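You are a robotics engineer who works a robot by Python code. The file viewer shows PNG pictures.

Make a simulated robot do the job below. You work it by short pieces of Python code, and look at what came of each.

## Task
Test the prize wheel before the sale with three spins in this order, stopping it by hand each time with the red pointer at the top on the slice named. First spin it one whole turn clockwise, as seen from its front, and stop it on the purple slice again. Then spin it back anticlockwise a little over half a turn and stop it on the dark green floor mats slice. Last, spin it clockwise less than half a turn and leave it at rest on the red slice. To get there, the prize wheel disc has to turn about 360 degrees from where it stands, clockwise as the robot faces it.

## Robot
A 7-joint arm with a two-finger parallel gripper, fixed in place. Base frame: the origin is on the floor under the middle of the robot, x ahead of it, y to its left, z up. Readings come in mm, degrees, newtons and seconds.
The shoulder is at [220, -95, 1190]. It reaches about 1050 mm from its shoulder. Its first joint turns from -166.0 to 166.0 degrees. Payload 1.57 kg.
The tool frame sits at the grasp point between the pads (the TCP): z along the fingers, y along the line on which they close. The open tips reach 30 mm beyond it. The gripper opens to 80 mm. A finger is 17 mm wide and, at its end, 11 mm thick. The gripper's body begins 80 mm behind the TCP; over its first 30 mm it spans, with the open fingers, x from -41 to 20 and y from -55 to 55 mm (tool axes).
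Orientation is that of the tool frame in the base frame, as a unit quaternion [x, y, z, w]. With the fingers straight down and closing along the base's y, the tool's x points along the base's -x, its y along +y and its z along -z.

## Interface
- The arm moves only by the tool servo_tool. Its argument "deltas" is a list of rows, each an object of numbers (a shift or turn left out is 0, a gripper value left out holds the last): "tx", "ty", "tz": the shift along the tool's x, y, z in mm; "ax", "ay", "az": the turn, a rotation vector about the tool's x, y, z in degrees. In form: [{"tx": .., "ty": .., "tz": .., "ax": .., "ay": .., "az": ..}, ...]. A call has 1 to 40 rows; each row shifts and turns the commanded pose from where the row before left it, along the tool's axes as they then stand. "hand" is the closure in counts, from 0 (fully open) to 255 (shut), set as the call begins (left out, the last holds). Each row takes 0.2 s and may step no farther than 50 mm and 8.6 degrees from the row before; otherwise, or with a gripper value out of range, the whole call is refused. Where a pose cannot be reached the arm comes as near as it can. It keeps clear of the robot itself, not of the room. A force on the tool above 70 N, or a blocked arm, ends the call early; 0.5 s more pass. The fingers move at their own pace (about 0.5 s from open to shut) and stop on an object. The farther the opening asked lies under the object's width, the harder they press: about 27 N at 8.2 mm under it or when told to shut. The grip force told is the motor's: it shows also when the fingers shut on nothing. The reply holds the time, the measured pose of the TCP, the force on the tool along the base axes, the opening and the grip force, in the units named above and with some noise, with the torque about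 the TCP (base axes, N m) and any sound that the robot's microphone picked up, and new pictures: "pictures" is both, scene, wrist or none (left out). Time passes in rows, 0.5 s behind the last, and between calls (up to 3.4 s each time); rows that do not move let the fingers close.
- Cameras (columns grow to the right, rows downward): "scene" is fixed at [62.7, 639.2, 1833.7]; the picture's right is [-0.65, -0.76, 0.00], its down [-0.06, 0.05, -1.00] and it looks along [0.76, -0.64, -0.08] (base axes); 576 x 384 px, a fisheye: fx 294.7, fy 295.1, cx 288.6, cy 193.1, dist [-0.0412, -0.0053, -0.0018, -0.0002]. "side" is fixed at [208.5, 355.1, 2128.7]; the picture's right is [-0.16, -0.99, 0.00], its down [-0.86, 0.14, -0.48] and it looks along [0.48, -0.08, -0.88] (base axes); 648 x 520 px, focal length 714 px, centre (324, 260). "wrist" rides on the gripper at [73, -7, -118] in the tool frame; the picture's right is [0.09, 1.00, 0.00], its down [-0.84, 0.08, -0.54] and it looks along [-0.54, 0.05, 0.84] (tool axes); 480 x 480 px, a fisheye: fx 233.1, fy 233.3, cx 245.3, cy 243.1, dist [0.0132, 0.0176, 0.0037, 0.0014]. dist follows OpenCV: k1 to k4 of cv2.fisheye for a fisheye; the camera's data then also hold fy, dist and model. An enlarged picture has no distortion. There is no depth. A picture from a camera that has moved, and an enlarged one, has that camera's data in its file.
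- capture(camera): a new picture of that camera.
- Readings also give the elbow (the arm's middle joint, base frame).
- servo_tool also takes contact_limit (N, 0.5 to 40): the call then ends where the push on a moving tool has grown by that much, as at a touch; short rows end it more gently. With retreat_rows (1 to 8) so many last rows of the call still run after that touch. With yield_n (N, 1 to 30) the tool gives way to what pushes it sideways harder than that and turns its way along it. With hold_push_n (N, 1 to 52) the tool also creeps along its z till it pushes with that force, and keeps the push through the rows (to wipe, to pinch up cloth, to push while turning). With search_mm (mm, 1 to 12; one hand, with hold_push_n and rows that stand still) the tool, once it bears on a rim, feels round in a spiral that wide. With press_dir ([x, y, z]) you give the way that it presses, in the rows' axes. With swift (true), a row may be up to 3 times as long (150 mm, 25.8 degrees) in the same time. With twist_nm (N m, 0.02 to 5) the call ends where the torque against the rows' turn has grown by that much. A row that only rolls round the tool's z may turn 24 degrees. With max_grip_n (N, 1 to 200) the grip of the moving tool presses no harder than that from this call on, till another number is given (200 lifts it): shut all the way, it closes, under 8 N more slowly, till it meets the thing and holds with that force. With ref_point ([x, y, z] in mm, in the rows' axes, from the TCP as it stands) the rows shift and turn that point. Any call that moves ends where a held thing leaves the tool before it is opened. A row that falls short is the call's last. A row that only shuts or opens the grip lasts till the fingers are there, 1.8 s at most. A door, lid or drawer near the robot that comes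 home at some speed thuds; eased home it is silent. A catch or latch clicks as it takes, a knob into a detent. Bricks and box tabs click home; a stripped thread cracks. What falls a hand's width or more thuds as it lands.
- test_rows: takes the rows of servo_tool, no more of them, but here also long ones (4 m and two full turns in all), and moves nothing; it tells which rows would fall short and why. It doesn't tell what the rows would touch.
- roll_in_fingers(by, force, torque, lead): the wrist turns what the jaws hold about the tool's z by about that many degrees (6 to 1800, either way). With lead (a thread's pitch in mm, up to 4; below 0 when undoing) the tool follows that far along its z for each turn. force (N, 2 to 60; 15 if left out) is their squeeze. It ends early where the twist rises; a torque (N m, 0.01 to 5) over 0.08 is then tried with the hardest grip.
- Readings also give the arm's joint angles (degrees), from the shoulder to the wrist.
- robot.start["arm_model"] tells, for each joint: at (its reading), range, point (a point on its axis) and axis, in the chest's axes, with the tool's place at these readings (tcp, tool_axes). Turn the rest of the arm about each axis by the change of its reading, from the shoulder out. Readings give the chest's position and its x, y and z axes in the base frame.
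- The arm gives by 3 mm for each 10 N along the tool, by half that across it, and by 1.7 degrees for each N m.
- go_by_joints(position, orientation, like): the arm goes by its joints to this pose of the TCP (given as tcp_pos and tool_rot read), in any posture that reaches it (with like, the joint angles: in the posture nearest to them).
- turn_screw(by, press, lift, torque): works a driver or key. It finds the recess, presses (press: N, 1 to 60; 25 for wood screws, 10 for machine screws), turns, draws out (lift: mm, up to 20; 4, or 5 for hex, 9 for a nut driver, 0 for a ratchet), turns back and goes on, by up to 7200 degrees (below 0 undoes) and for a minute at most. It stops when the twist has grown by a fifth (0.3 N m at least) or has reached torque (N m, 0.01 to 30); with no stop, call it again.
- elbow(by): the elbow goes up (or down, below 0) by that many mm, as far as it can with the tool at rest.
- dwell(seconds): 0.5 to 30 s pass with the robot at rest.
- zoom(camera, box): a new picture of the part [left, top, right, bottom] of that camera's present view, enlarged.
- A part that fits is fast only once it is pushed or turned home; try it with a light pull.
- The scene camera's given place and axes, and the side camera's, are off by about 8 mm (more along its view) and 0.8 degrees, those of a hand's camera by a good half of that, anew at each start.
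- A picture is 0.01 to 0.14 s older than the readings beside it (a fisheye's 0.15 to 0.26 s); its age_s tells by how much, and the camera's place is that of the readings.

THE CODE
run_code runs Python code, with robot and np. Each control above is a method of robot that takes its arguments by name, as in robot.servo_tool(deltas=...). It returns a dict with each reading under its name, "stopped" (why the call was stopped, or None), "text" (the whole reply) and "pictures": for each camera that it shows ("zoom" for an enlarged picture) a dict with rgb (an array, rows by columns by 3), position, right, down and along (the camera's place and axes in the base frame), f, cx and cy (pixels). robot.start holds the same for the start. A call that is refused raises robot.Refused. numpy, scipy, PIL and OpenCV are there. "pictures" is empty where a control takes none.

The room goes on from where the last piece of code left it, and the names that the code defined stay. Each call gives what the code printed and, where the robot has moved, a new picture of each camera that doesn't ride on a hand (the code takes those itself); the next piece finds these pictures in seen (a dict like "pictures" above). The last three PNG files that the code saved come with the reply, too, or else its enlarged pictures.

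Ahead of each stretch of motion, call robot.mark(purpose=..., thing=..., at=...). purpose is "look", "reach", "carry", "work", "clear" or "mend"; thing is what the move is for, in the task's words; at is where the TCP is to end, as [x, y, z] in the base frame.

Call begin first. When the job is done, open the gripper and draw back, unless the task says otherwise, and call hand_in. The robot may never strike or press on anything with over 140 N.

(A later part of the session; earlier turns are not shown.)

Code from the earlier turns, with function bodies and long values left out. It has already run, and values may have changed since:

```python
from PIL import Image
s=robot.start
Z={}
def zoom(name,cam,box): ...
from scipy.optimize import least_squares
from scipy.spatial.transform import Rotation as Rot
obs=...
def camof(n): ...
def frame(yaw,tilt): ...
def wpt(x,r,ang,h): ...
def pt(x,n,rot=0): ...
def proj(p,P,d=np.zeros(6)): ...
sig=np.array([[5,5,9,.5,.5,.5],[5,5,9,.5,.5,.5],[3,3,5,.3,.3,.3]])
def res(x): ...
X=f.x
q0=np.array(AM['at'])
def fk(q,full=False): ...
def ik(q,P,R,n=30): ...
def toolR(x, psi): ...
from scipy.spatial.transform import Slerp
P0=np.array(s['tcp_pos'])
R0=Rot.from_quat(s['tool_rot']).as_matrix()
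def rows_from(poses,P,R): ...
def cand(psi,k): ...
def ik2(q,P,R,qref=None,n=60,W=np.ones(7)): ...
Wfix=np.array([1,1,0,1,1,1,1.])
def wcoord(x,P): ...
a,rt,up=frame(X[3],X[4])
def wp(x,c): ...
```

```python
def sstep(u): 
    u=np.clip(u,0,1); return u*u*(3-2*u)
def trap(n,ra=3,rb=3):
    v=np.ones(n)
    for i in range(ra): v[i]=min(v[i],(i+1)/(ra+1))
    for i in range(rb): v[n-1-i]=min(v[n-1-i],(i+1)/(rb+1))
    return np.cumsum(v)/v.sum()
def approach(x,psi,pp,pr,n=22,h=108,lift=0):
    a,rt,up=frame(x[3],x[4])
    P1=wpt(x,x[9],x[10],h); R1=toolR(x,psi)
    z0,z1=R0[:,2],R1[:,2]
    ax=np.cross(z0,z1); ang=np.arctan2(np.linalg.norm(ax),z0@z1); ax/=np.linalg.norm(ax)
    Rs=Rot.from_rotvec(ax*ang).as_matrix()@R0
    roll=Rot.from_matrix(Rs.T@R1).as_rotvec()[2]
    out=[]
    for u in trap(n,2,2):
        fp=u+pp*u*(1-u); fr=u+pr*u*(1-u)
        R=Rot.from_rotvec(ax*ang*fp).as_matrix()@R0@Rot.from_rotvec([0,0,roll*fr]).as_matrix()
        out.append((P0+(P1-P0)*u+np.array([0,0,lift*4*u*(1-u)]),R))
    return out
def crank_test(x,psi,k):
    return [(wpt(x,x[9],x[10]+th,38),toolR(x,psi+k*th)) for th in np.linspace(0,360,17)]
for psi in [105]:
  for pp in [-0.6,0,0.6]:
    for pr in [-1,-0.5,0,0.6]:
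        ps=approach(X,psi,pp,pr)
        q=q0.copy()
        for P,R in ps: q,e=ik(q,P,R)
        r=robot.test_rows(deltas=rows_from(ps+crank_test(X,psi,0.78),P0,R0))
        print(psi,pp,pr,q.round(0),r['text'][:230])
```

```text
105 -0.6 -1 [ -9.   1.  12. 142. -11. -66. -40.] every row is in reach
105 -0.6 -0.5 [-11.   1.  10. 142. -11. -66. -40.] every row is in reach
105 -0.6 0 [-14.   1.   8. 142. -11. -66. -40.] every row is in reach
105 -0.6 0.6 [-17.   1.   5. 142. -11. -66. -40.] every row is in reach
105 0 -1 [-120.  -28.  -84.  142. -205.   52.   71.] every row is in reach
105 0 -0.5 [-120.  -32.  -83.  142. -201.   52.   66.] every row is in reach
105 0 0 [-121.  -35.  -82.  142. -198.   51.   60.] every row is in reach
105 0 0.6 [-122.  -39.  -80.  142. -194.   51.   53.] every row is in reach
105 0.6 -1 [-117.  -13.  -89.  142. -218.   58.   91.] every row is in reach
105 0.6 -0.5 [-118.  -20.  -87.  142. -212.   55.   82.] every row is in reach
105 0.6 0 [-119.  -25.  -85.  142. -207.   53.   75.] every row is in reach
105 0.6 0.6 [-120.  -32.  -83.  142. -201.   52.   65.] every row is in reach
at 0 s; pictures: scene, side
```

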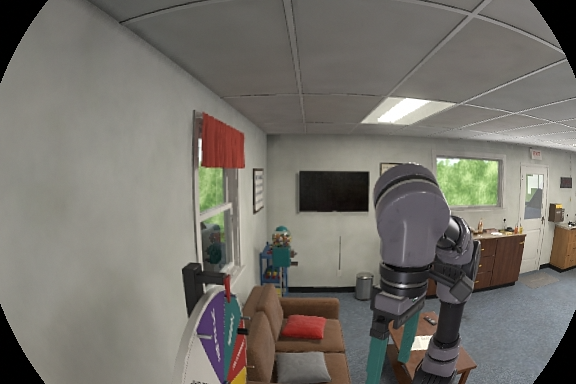

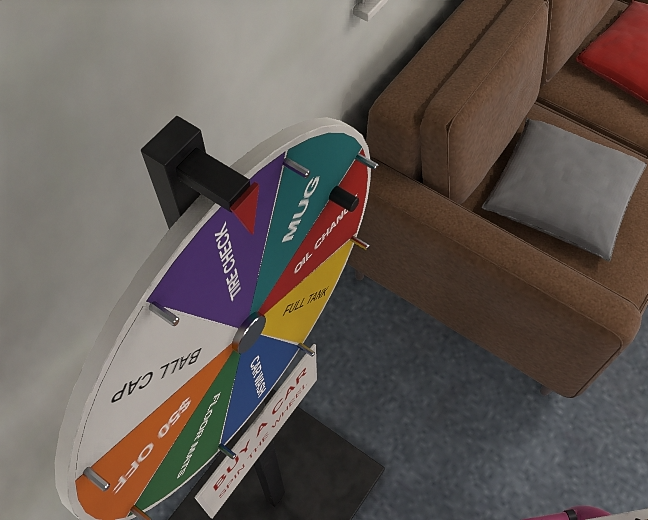

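```python
body=np.array([[0,40,30],[0,-40,30],[20,55,-80],[20,-55,-80],[-41,55,-80],[-41,-55,-80],[105,25,-118],[105,-35,-118],[60,0,-225],[-60,0,-225],[0,60,-225],[0,-60,-225]])
for pp in [-0.8,-0.6,-0.4,-0.2,0]:
  for pr in [0]:
    ps=approach(X,105,pp,pr)
    q=q0.copy(); Q=[]; cl=[]
    for P,R in ps:
        q,e=ik(q,P,R); Q.append(q); cl.append(min(wcoord(X,P+R@b)[2] for b in body))
    Q=np.array(Q)
    probe=[(wpt(X,X[9],X[10]+th,38),toolR(X,105+th*0.5)) for th in [0,-30,-60,-90,-120,-150]]
    r=robot.test_rows(deltas=rows_from(ps+probe,P0,R0))
    rows=rows_from(ps,P0,R0)
    print(pp,pr,'maxdq',np.abs(np.diff(Q,axis=0)).max(0).round(0),'step',max(np.linalg.norm([w['tx'],w['ty'],w['tz']]) for w in rows),max(np.linalg.norm([w['ax'],w['ay'],w['az']]) for w in rows))
    print('  J4',Q[:,3].round(0));print('  J5',Q[:,4].round(0)); print('  J6',Q[:,5].round(0)); print('  cl',np.round(cl)); print('  ',r['text'][:250])
```

```text
-0.8 0 maxdq [31.  6. 19.  4. 18. 24. 16.] step 26.824072476714562 9.647132102114085
  J4 [ 70.  73.  77.  80.  84.  88.  92.  95.  99. 103. 107. 111. 115. 120. 124. 128. 132. 136. 139. 141. 142. 142.]
  J5 [-52. -50. -48. -46. -44. -42. -41. -40. -39. -38. -38. -38. -39. -41. -44. -48. -54. -51. -32. -20. -14. -11.]
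  J6 [137. 134. 129. 123. 117. 112. 105.  99.  92.  84.  76.  68.  59.  49.  38.  26.  11. -12. -30. -47. -59. -66.]
  cl [267. 261. 254. 248. 243. 239. 237. 236. 230. 217. 200. 183. 167. 152. 138. 124. 112. 102.  93.  85.  80.  78.]
   every row is in reach
-0.6 0 maxdq [37.  6. 25.  4. 18. 24. 16.] step 26.82407247671456 9.062708066485337
  J4 [ 70.  73.  77.  82.  86.  90.  94.  98. 102. 106. 110. 114. 118. 122. 126. 130. 134. 137. 140. 141. 142. 142.]
  J5 [-52. -50. -48. -46. -44. -42. -41. -41. -40. -40. -40. -42. -43. -46. -50. -55. -65. -47. -30. -19. -14. -11.]
  J6 [137. 133. 126. 120. 114. 107. 101.  94.  87.  79.  71.  63.  54.  45.  34.  22.   5. -19. -34. -50. -60. -66.]
  cl [267. 262. 256. 251. 247. 245. 243. 242. 232. 215. 198. 182. 166. 152. 138. 125. 113. 103.  93.  85.  80.  78.]
   every row is in reach
-0.4 0 maxdq [39.  6. 24.  5. 24. 26. 22.] step 26.824072476714562 8.506681301085827
  J4 [ 70.  73.  78.  83.  87.  92.  96. 100. 104. 109. 113. 117. 121. 125. 129. 132. 136. 138. 140. 142. 142. 142.]
  J5 [-52. -50. -48. -46. -44. -43. -42. -42. -42. -42. -43. -45. -48. -51. -56. -64. -66. -43. -28. -19. -13. -11.]
  J6 [137. 132. 124. 117. 110. 103.  96.  89.  82.  74.  66.  58.  49.  40.  30.  17.  -9. -25. -38. -52. -61. -66.]
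  cl [267. 263. 259. 255. 252. 250. 249. 243. 230. 213. 197. 181. 166. 151. 138. 125. 114. 103.  94.  86.  80.  78.]
   every row is in reach
-0.2 0 maxdq [15.  4. 15.  5. 50. 14. 36.] step 26.824072476714562 7.98498628017492
  J4 [ 70.  74.  79.  84.  89.  93.  98. 103. 107. 111. 116. 120. 124. 128. 131. 134. 137. 140. 141. 142. 142. 142.]
  J5 [ -52.  -50.  -48.  -46.  -44.  -44.  -43.  -43.  -44.  -45.  -47.  -49.  -53.  -58.  -64.  -77. -126. -149. -166. -181. -190. -195.]
  J6 [136. 130. 122. 115. 107. 100.  92.  85.  77.  69.  62.  53.  45.  36.  25.  11.  16.  26.  35.  43.  48.  51.]
  cl [268. 265. 261. 258. 256. 255. 251. 241. 228. 211. 195. 180. 165. 151. 138. 126. 115. 104.  95.  86.  81.  78.]
   every row is in reach
0 0 maxdq [19.  3. 18.  6. 35. 11. 33.] step 26.824072476714562 7.504786152076937
  J4 [ 70.  74.  80.  85.  90.  95. 100. 105. 110. 114. 119. 123. 127. 130. 134. 136. 139. 141. 142. 142. 142. 142.]
  J5 [ -52.  -50.  -48.  -46.  -45.  -45.  -45.  -45.  -47.  -48.  -51.  -54.  -59.  -65.  -74. -110. -139. -157. -173. -186. -194. -198.]
  J6 [136. 129. 120. 112. 104.  96.  88.  80.  73.  65.  57.  49.  41.  31.  20.  10.  20.  29.  36.  44.  49.  51.]
  cl [268. 266. 263. 262. 261. 259. 249. 239. 226. 210. 194. 179. 165. 151. 139. 127. 116. 105.  96.  87.  81.  78.]
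   every row is in reach
at 0 s; pictures: scene, side
```

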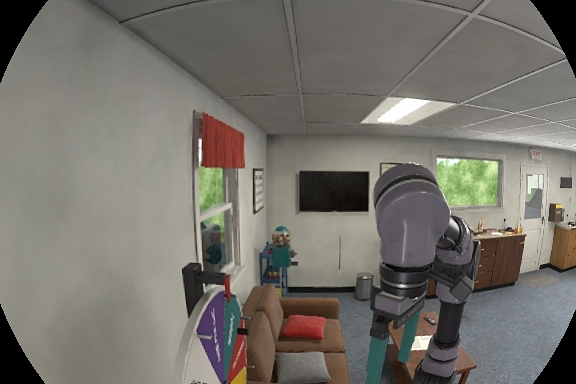

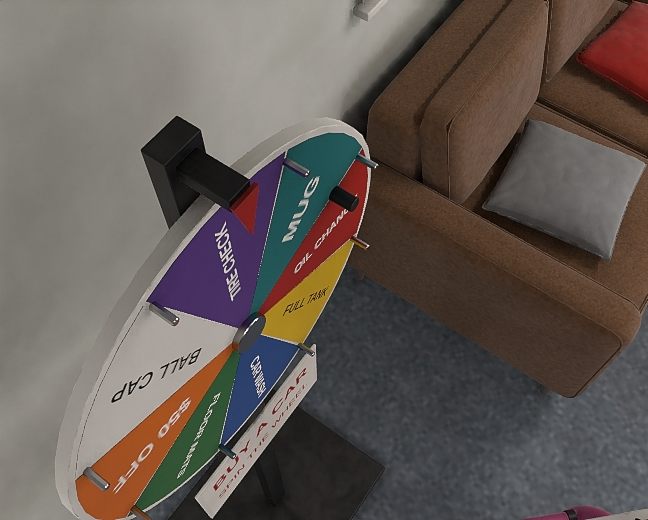

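```python
PSI=105
ps=approach(X,PSI,-0.45,0,n=24)
rows=rows_from(ps,P0,R0)
print(max(np.linalg.norm([w['ax'],w['ay'],w['az']]) for w in rows), robot.test_rows(deltas=rows)['text'])
robot.mark(purpose='reach',thing='prize wheel knob',at=[float(v) for v in wpt(X,X[9],X[10],38)])
r=robot.servo_tool(deltas=rows,hand=90)
CMD=ps[-1]; print(r['text']); print(CMD[0],Rot.from_matrix(CMD[1]).as_quat())
R_pre=r
c=robot.capture(camera='wrist'); W1=c['pictures']['wrist']; print(c['text'])
Image.fromarray(W1['rgb']).resize((960,960),Image.LANCZOS).save('w1.png')
```

```text
7.8753566194763405 every row is in reach
clock: 6.8
tcp_pos: [666.0, 177.7, 1345.6]
tool_rot: [-0.613, 0.353, -0.181, 0.683]
force: [0.3, -0.2, 0.0]
torque: [-0.05, 0.0, 0.0]
width: 52.1
grasp_force: 0.1
joint angles: [-29.0, -0.5, -7.2, 142.2, -11.2, -64.8, -40.0]
elbow: [253.4, -84.6, 1627.0]
joints allow a turn about the tool's z of: [210.0, -130.0]
chest position: [219.6, -0.1, 1190.5]
chest axes: [[1.0, 0.0, -0.0008], [0.0, 1.0, 0.0003], [0.0008, -0.0003, 1.0]]
[ 667.02  178.81 1343.83] [-0.61  0.35 -0.18  0.68]
taken
at 7 s; pictures: scene, side, w1.png
```

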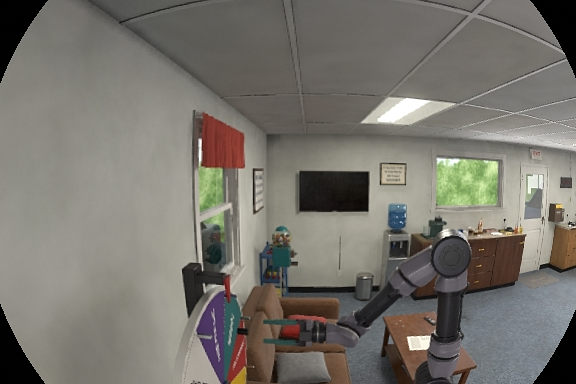

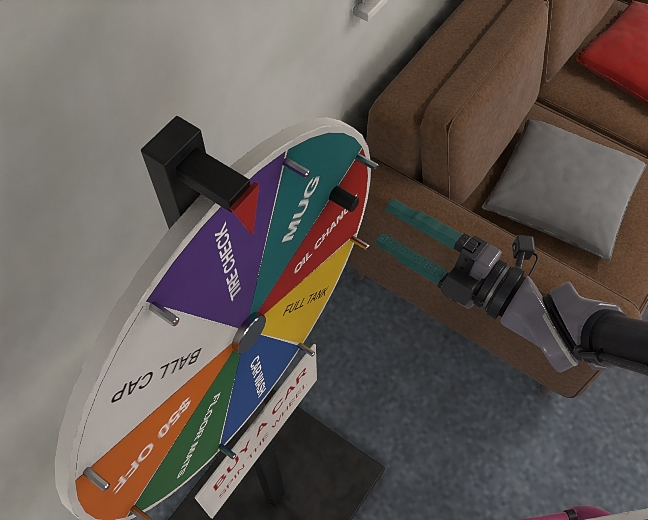

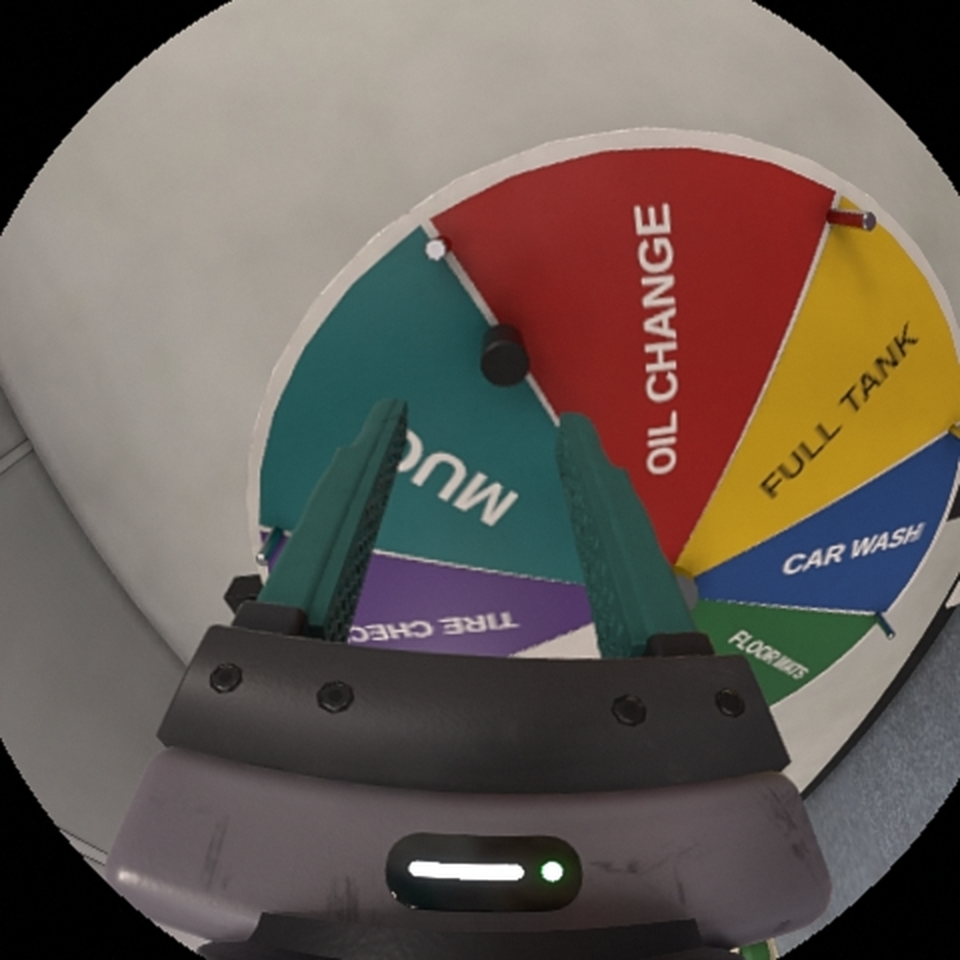

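```python
print({k:v for k,v in W1.items() if k!='rgb'})
def zoom2(name,cam,box,k=2):
    p=zoom(name,cam,box); im=Image.fromarray(p['rgb']); im.resize((im.width*k,im.height*k),Image.LANCZOS).save(name+'.png')
zoom2('zw3','wrist',[180,105,310,235])
zoom2('zw4','wrist',[385,70,465,150])
zoom2('zw5','wrist',[400,270,480,350])
```

```text
{'position': array([ 634.6,   45.3, 1332.5]), 'right': array([-0.12,  0.12, -0.99]), 'down': array([-0.97,  0.2 ,  0.14]), 'along': array([0.21, 0.97, 0.09]), 'f': 233.1, 'cx': 245.3, 'cy': 243.1, 'fy': 233.3, 'dist': array([0.01, 0.02, 0.  , 0.  ]), 'model': 'fisheye', 'age_s': 0.246}
zw3 (480, 480, 3) {'position': array([ 634.6,   45.3, 1332.5]), 'right': array([-0.12,  0.12, -0.99]), 'down': array([-0.97,  0.2 ,  0.14]), 'along': array([0.21, 0.97, 0.09]), 'f': 737.5, 'cx': 241.0, 'cy': 505.5, 'age_s': 0.246}
zw4 (480, 480, 3) {'position': array([ 634.6,   45.3, 1332.5]), 'right': array([-0.12,  0.12, -0.99]), 'down': array([-0.97,  0.2 ,  0.14]), 'along': array([0.21, 0.97, 0.09]), 'f': 288.0, 'cx': -137.8, 'cy': 617.4, 'age_s': 0.246}
zw5 (480, 480, 3) {'position': array([ 634.6,   45.3, 1332.5]), 'right': array([-0.12,  0.12, -0.99]), 'down': array([-0.97,  0.2 ,  0.14]), 'along': array([0.21, 0.97, 0.09]), 'f': 568.1, 'cx': -440.9, 'cy': -7.9, 'age_s': 0.246}
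at 7 s; pictures: zw3.png, zw4.png, zw5.png
```

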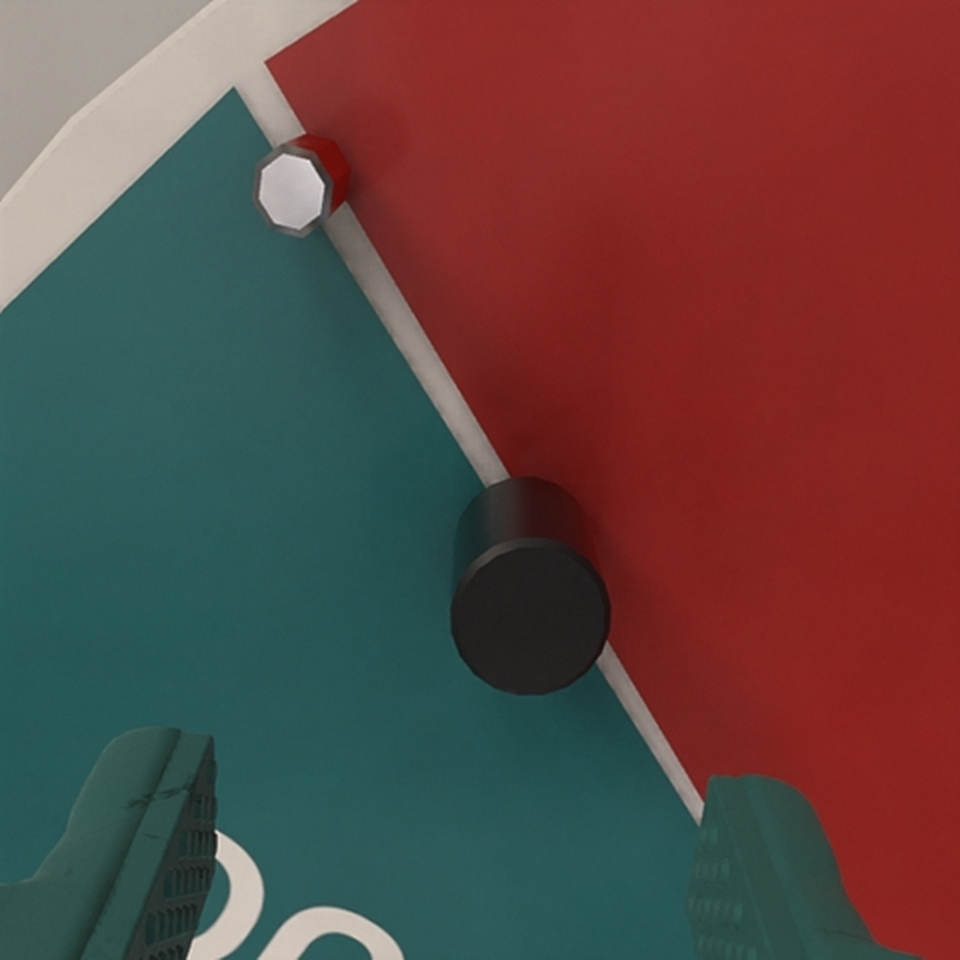

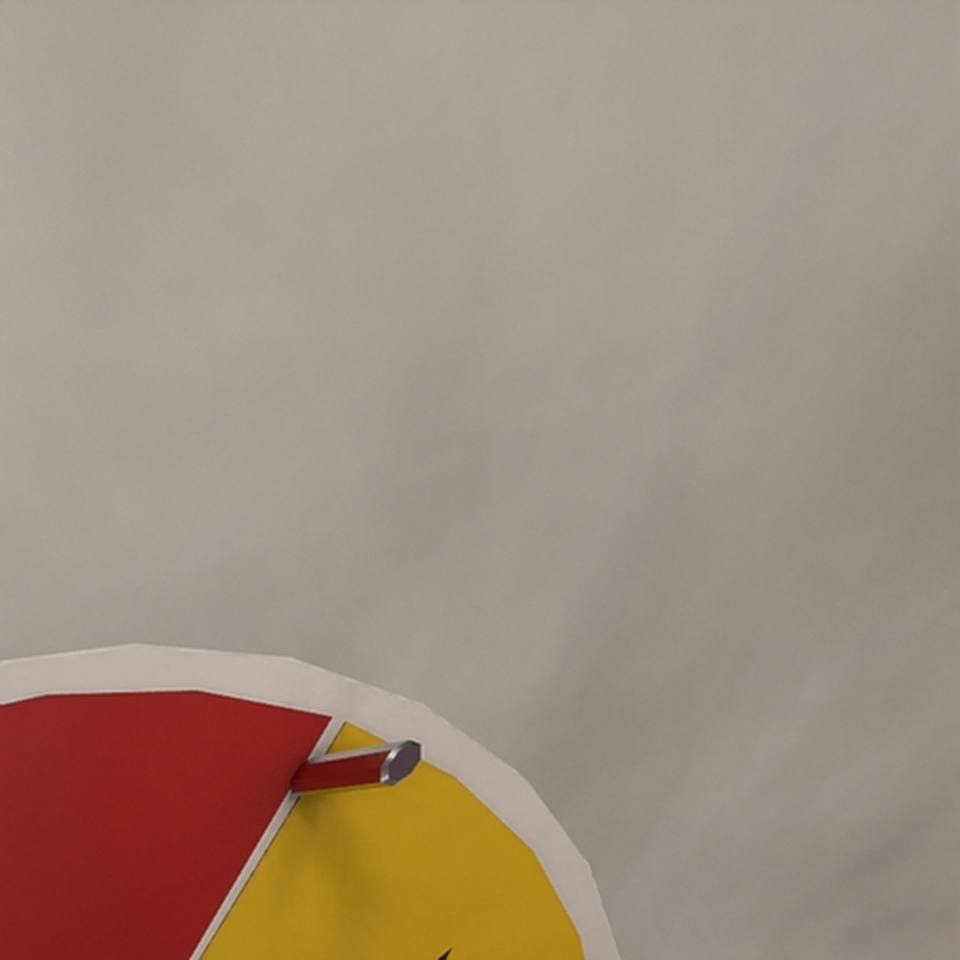

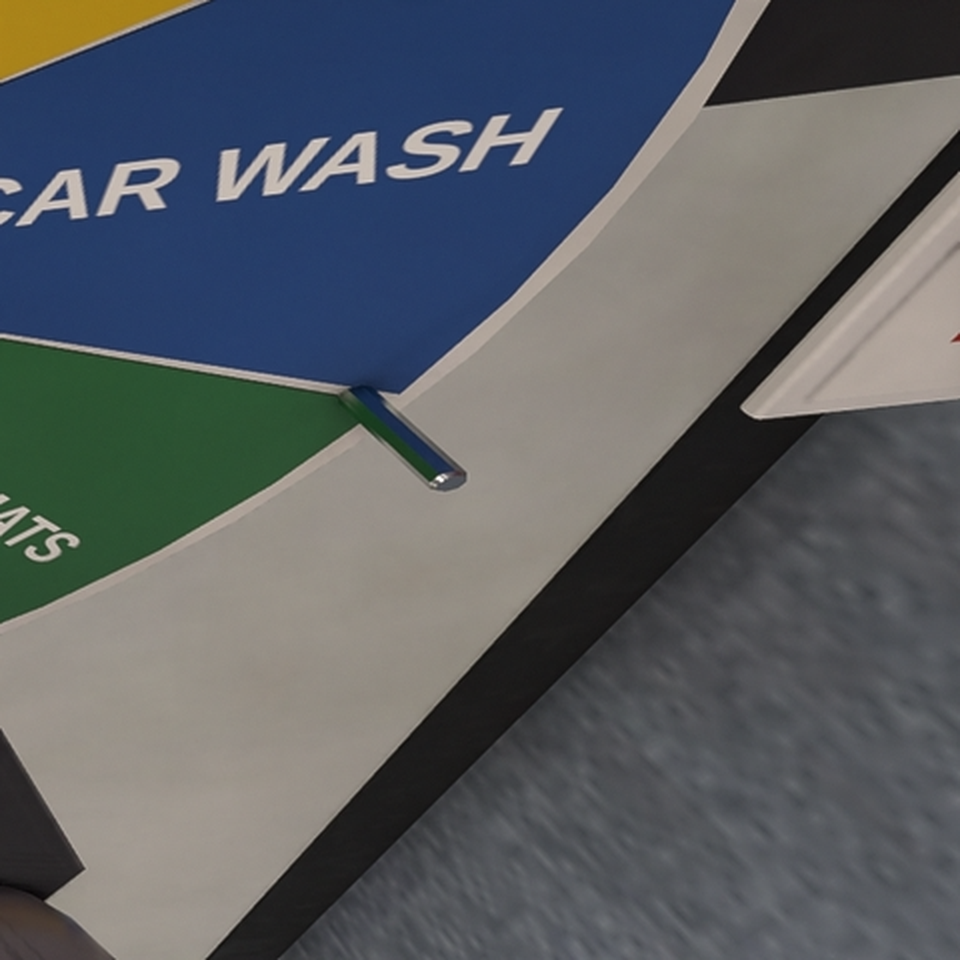

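```python
zoom2('zw6','wrist',[100,235,180,315])
zoom2('zs6','side',[320,175,428,262])
zoom2('zc3','scene',[225,300,295,370])
```

```text
zw6 (480, 480, 3) {'position': array([ 634.6,   45.3, 1332.5]), 'right': array([-0.12,  0.12, -0.99]), 'down': array([-0.97,  0.2 ,  0.14]), 'along': array([0.21, 0.97, 0.09]), 'f': 1068.4, 'cx': 786.8, 'cy': 66.5, 'age_s': 0.246}
zs6 (520, 648, 3) {'position': array([ 208.5,  355.1, 2128.7]), 'right': array([-0.16, -0.99,  0.  ]), 'down': array([-0.86,  0.14, -0.48]), 'along': array([ 0.48, -0.08, -0.88]), 'f': 4269.6, 'cx': 25.1, 'cy': 508.0, 'age_s': 0.053}
zc3 (576, 576, 3) {'position': array([  62.7,  639.2, 1833.7]), 'right': array([-0.65, -0.76,  0.  ]), 'down': array([-0.06,  0.05, -1.  ]), 'along': array([ 0.76, -0.64, -0.08]), 'f': 1732.9, 'cx': 488.5, 'cy': -661.0, 'age_s': 0.199}
at 7 s; pictures: zw6.png, zs6.png, zc3.png
```

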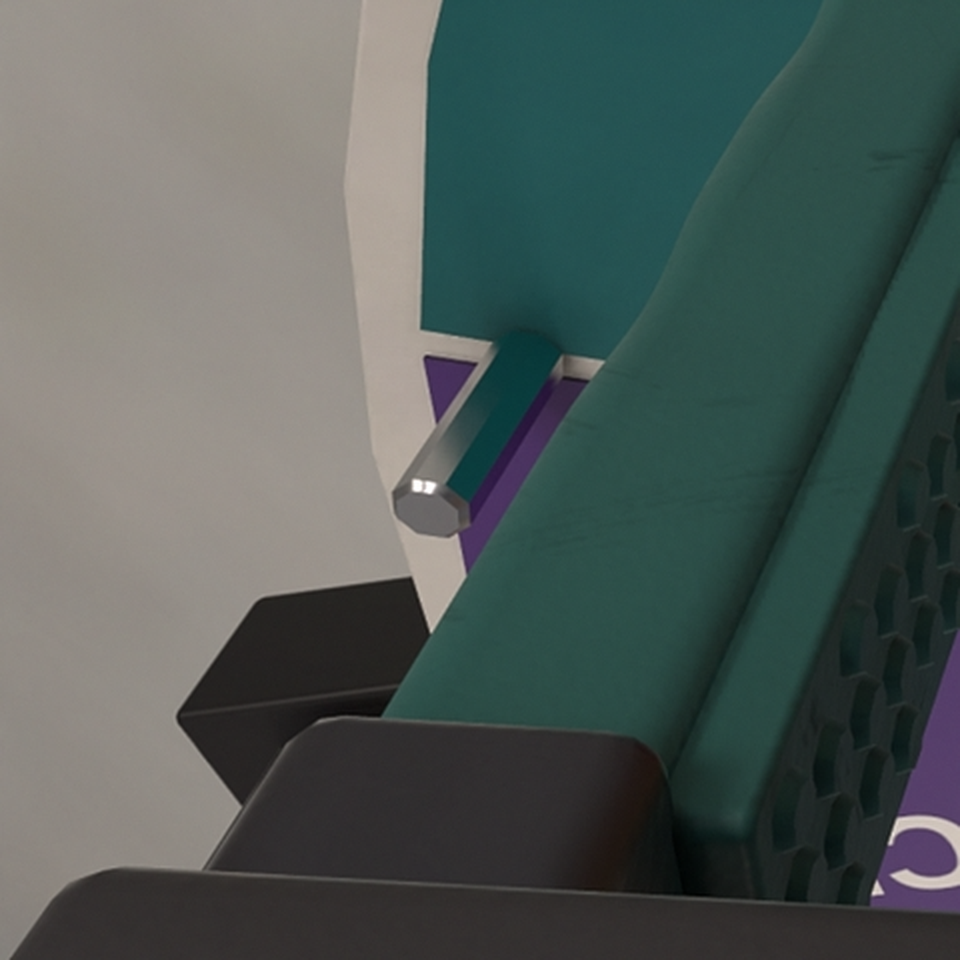

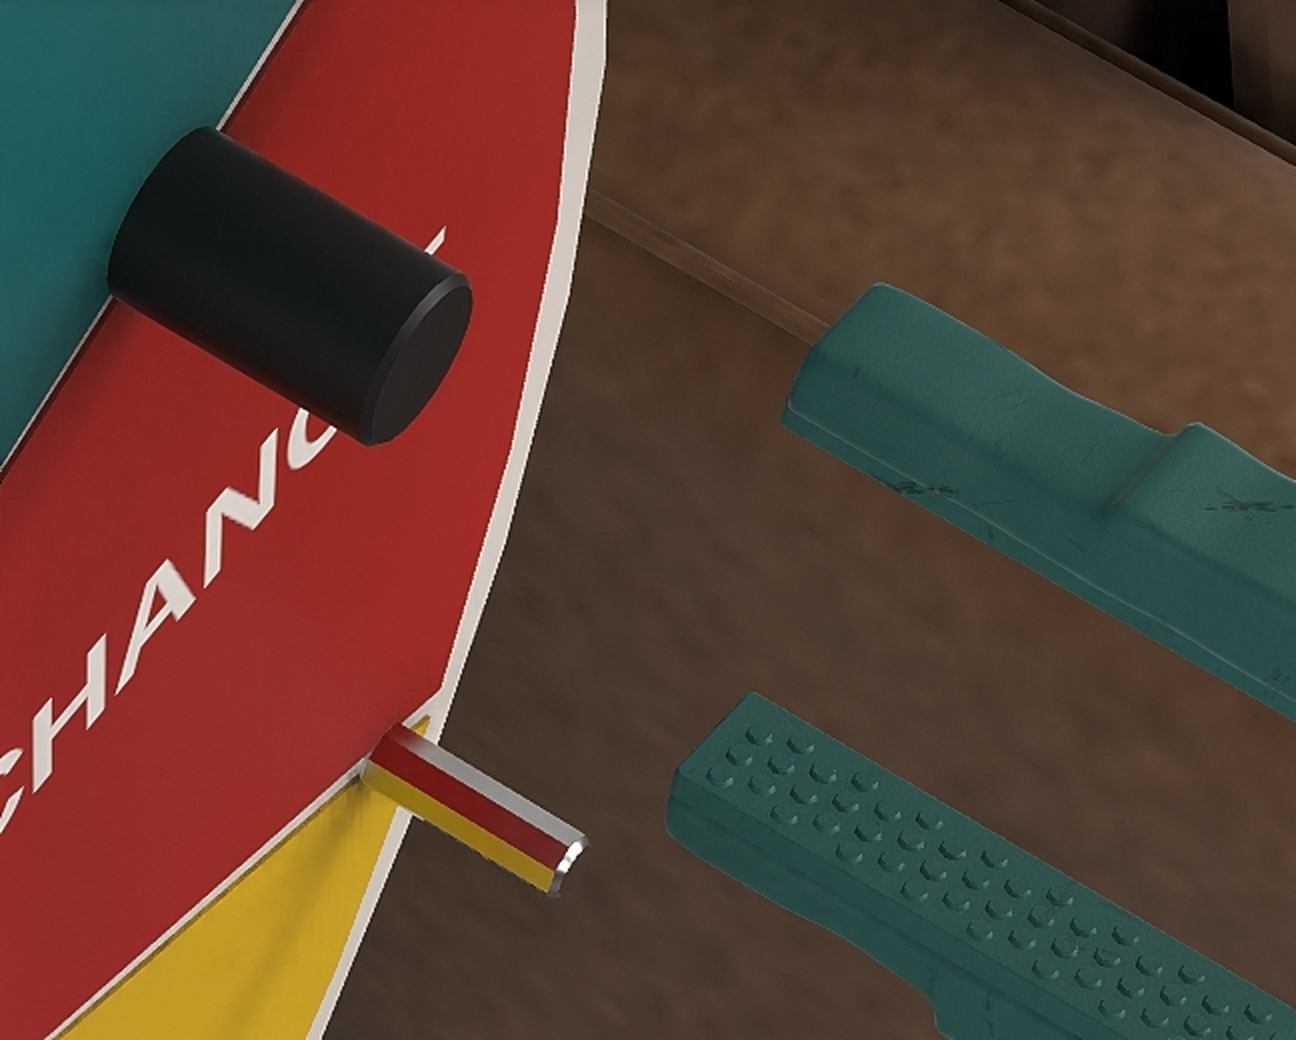

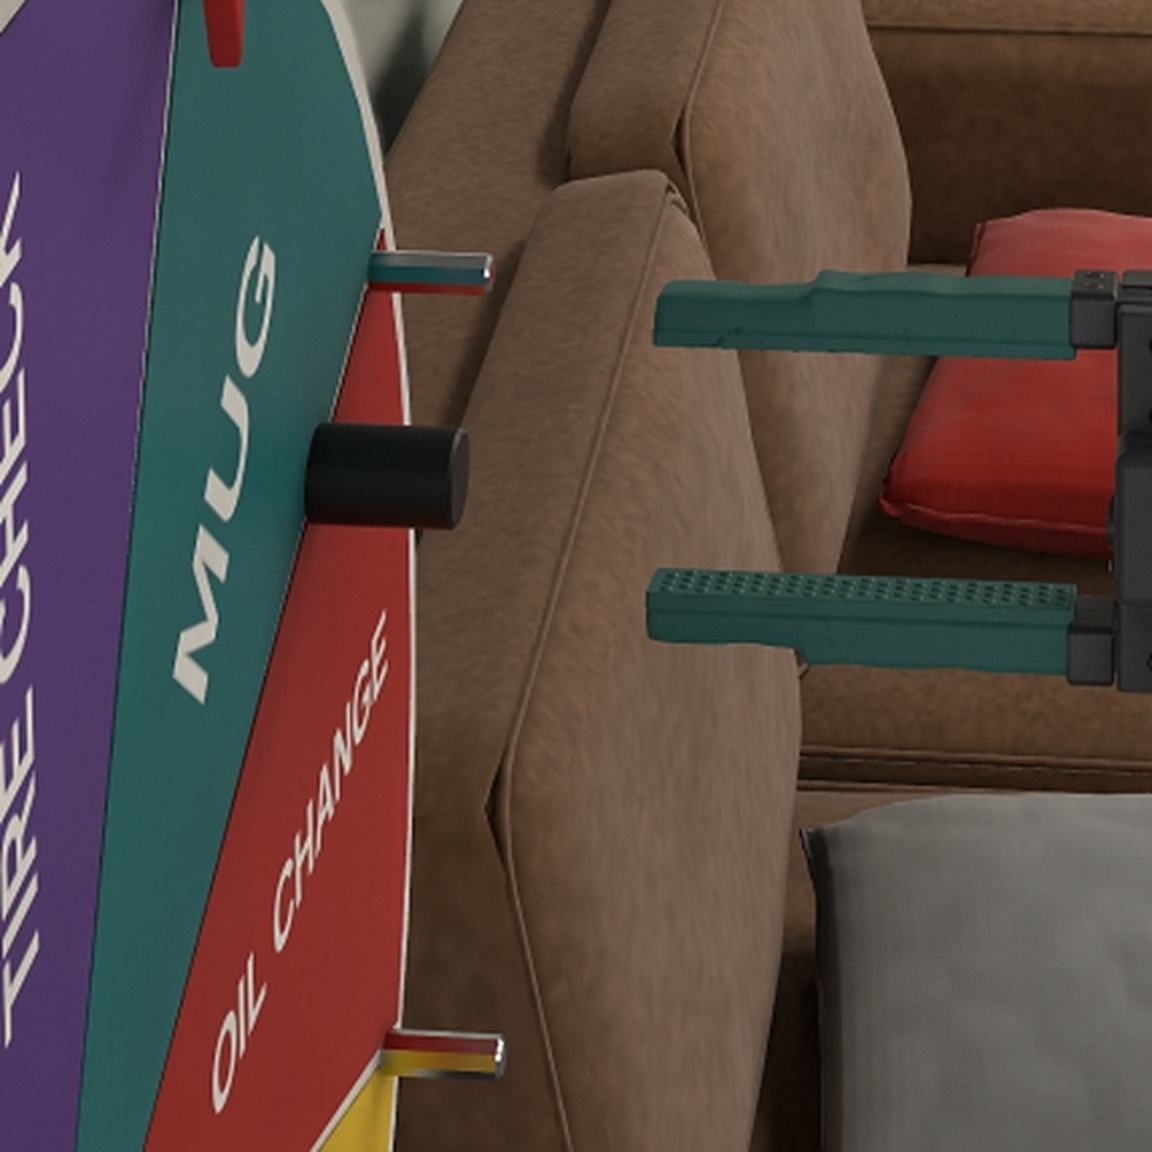

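```python
obs2=[('zw3','t1',291,190),('zw3','kt',530,620),('zw3','kb',526,545),('zw3','f+-',213,736),('zw3','f++',710,777),
('zw4','t2',403,762),('zw4','b2',305,775),('zw5','t4',449,483),('zw5','b4',358,393),('zw6','t0',430,514),('zw6','b0',528,358),
('zs6','kt',420,361),('zs6','t2',571,867),('zs6','b2',385,753),('zs6','f++',750,692),('zs6','f-+',677,772),('zs6','f--',782,422),
('zc3','kt',459,478),('zc3','t1',490,273),('zc3','t2',501,1056),('zc3','f++',657,569),('zc3','f-+',647,592),('zc3','f--',655,344)]
OB=[(z,n,u,v,0) for z,n,u,v in obs]+[(z,n,u/2,v/2,1) for z,n,u,v in obs2]
ST=[s,R_pre]
def pose(r): return np.array(r['tcp_pos']),Rot.from_quat(r['tool_rot']).as_matrix()
def res2(x):
    out=[]; wf=x[33]; zt=x[34]
    for z,n,u,v,k in OB:
        c=camof(z); p=dict(Z[z]); e=x[35+6*k:41+6*k]
        P,R=pose(ST[k]); dR=Rot.from_rotvec(np.radians(e[3:])).as_matrix()
        if c==2:
            p['position']=P+e[:3]+dR@(p['position']-P)
            for kk in('right','down','along'): p[kk]=dR@p[kk]
        w=1.2 if n[0]!='b' and n!='kb' else 3
        if n[0]=='f':
            Q=P+e[:3]+dR@R@np.array([wf*(1 if n[1]=='+' else -1),ST[k]['width']/2*(1 if n[2]=='+' else -1),zt]); w=2
        else: Q=pt(x,n)
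        out+=list((proj(p,Q,x[15+6*c:21+6*c])-[u,v])/w)
    out+=list(x[15:33]/sig.ravel()); out+=[x[4]/0.3,x[14]/0.3,(wf-8)/1,(zt-30)/0.7,(x[10]-x[6]-45)/0.3]
    for k in range(len(ST)): out+=list(x[35+6*k:41+6*k]/np.array([.7,.7,.7,.15,.15,.15]))
    return np.array(out)
f=least_squares(res2,np.r_[X,8,30,np.zeros(12)]); X2=f.x
sd=np.sqrt(np.diag(np.linalg.inv(f.jac.T@f.jac)))
for n,a_,b in zip('cx cy cz yaw tilt Rpeg phase Lpeg hubh Rk angk Lk Rptr hptr angptr'.split(),X2,sd): print(n,round(a_,2),round(b,2))
print(X2[15:33].reshape(3,6),X2[33:35],X2[35:].reshape(-1,6)); print(f.cost)
rr=res2(X2)[:2*len(OB)].reshape(-1,2)
print([(o[0],o[1],e.round(1)) for o,e in zip(OB,rr) if np.abs(e).max()>1.3])
P,R=pose(R_pre); print('knob tip in tool',R.T@(pt(X2,'kt')-P),'base',R.T@(pt(X2,'kb')-P))
print('cmd-meas',CMD[0]-P,np.degrees(Rot.from_matrix(R.T@CMD[1]).as_rotvec()))
print('fk',fk(np.array(R_pre['joint angles']))[0])
```

```text
cx 608.31 0.9
cy 393.88 1.01
cz 1251.8 0.98
yaw 45.11 0.15
tilt -0.04 0.13
Rpeg 273.63 0.99
phase 22.75 0.13
Lpeg 29.65 0.31
hubh 9.41 0.48
Rk 215.64 0.79
angk 67.19 0.15
Lk 34.0 0.34
Rptr 283.74 1.14
hptr 41.19 0.48
angptr 0.09 0.16
[[ -0.34  -4.42  13.5   -0.34  -0.    -0.09]
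 [  3.77   8.28 -15.61   0.22  -0.35  -0.21]
 [  1.34   2.     0.54  -0.03   0.03  -0.3 ]] [ 7.93 30.25] [[ 0.14 -0.22 -0.14 -0.03 -0.   -0.05]
 [-0.13  0.22  0.32  0.03  0.1  -0.  ]]
34.0146113128581
[('zs4', 'ptr', array([-1.7, -1.1])), ('zc1', 'ptr', array([0.2, 1.4])), ('zc2', 'ptr', array([1.8, 0.1])), ('zw3', 'f+-', array([1.9, 0.6])), ('zs6', 'f-+', array([ 0.5, -1.3]))]
knob tip in tool [ 7.91  8.3  78.52] base [  7.97   8.27 112.52]
cmd-meas [ 1.02  1.11 -1.77] [-0.1  -0.02 -0.09]
fk [ 663.06  178.75 1348.73]
at 7 s; pictures: none, as the robot has not moved
```

```python
P,R=pose(R_pre)
H=38
for psi,k in [(105,0.72),(105,0.78),(100,0.83),(95,0.88),(90,1.0)]:
    ths=list(np.linspace(0,360,21))+list(np.linspace(360,135,12)[1:])+list(np.linspace(135,270 if k<1 else 200,8)[1:])
    ps=[(wpt(X2,X2[9],X2[10]+th,H),toolR(X2,psi+k*th)) for th in ths]
    print(psi,k,robot.test_rows(deltas=rows_from(ps,P,R))['text'])
```

```text
105 0.72 every row is in reach
105 0.78 every row is in reach
100 0.83 every row is in reach
95 0.88 every row is in reach
90 1.0 every row is in reach
at 7 s; pictures: scene, side
```

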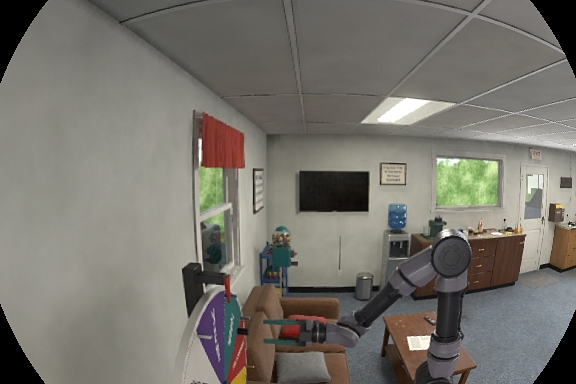

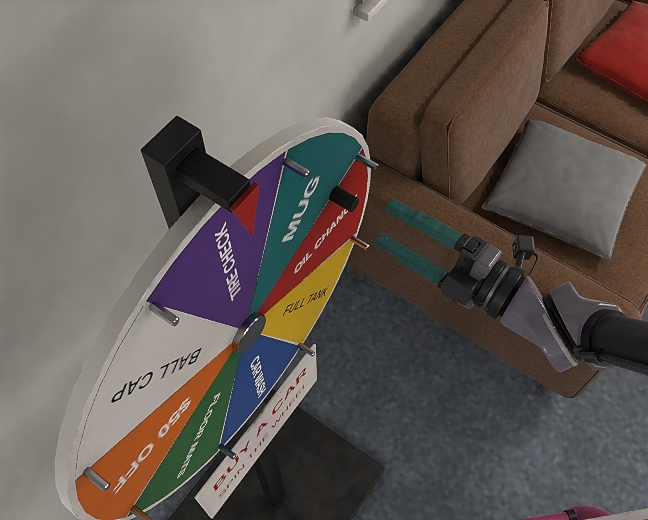

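```python
PSI=100
P,R=pose(R_pre)
Pg,Rg=wpt(X2,X2[9],X2[10],H),toolR(X2,PSI)
a,rt,up=frame(X2[3],X2[4])
d=Pg-P; da=(d@a)*a; dl=d-da
sl=Slerp([0,1],Rot.from_matrix([R,Rg]))
ps=[]
for u in trap(7,1,3):
    ul=1-(1-min(1,u/0.7))**2
    ps.append((P+da*u+dl*ul,sl(min(1,ul)).as_matrix()))
robot.mark(purpose='reach',thing='prize wheel knob',at=[float(v) for v in Pg])
r=robot.servo_tool(deltas=rows_from(ps,P,R)); R_g=r
print(r['text']); print(Pg)
zoom2('zw7','wrist',[170,110,320,260])
zoom2('zs7','side',[320,165,428,252])
zoom2('zc4','scene',[225,300,295,370])
```

```text
clock: 8.9
tcp_pos: [721.1, 226.3, 1334.4]
tool_rot: [-0.629, 0.326, -0.211, 0.674]
force: [-0.3, -0.5, 0.9]
torque: [0.01, -0.01, 0.03]
width: 52.1
grasp_force: 0.1
joint angles: [-30.6, 8.9, -5.5, 132.6, -7.8, -63.6, -46.8]
elbow: [314.1, -42.2, 1614.0]
joints allow a turn about the tool's z of: [220.0, -130.0]
chest position: [219.7, 0.1, 1190.4]
chest axes: [[1.0, 0.0, -0.0008], [0.0, 1.0, 0.0002], [0.0008, -0.0002, 1.0]]
[ 722.37  226.73 1335.44]
zw7 (480, 480, 3) {'position': array([ 690.9,   93.5, 1328.8]), 'right': array([-0.06,  0.06, -1.  ]), 'down': array([-0.98,  0.21,  0.07]), 'along': array([0.21, 0.98, 0.04]), 'f': 644.1, 'cx': 240.8, 'cy': 428.5, 'age_s': 0.241}
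zs7 (520, 648, 3) {'position': array([ 208.5,  355.1, 2128.7]), 'right': array([-0.16, -0.99,  0.  ]), 'down': array([-0.86,  0.14, -0.48]), 'along': array([ 0.48, -0.08, -0.88]), 'f': 4269.6, 'cx': 25.1, 'cy': 567.8, 'age_s': 0.082}
zc4 (576, 576, 3) {'position': array([  62.7,  639.2, 1833.7]), 'right': array([-0.65, -0.76,  0.  ]), 'down': array([-0.06,  0.05, -1.  ]), 'along': array([ 0.76, -0.64, -0.08]), 'f': 1732.9, 'cx': 488.5, 'cy': -661.0, 'age_s': 0.194}
at 9 s; pictures: scene, side, zw7.png, zs7.png, zc4.png
```

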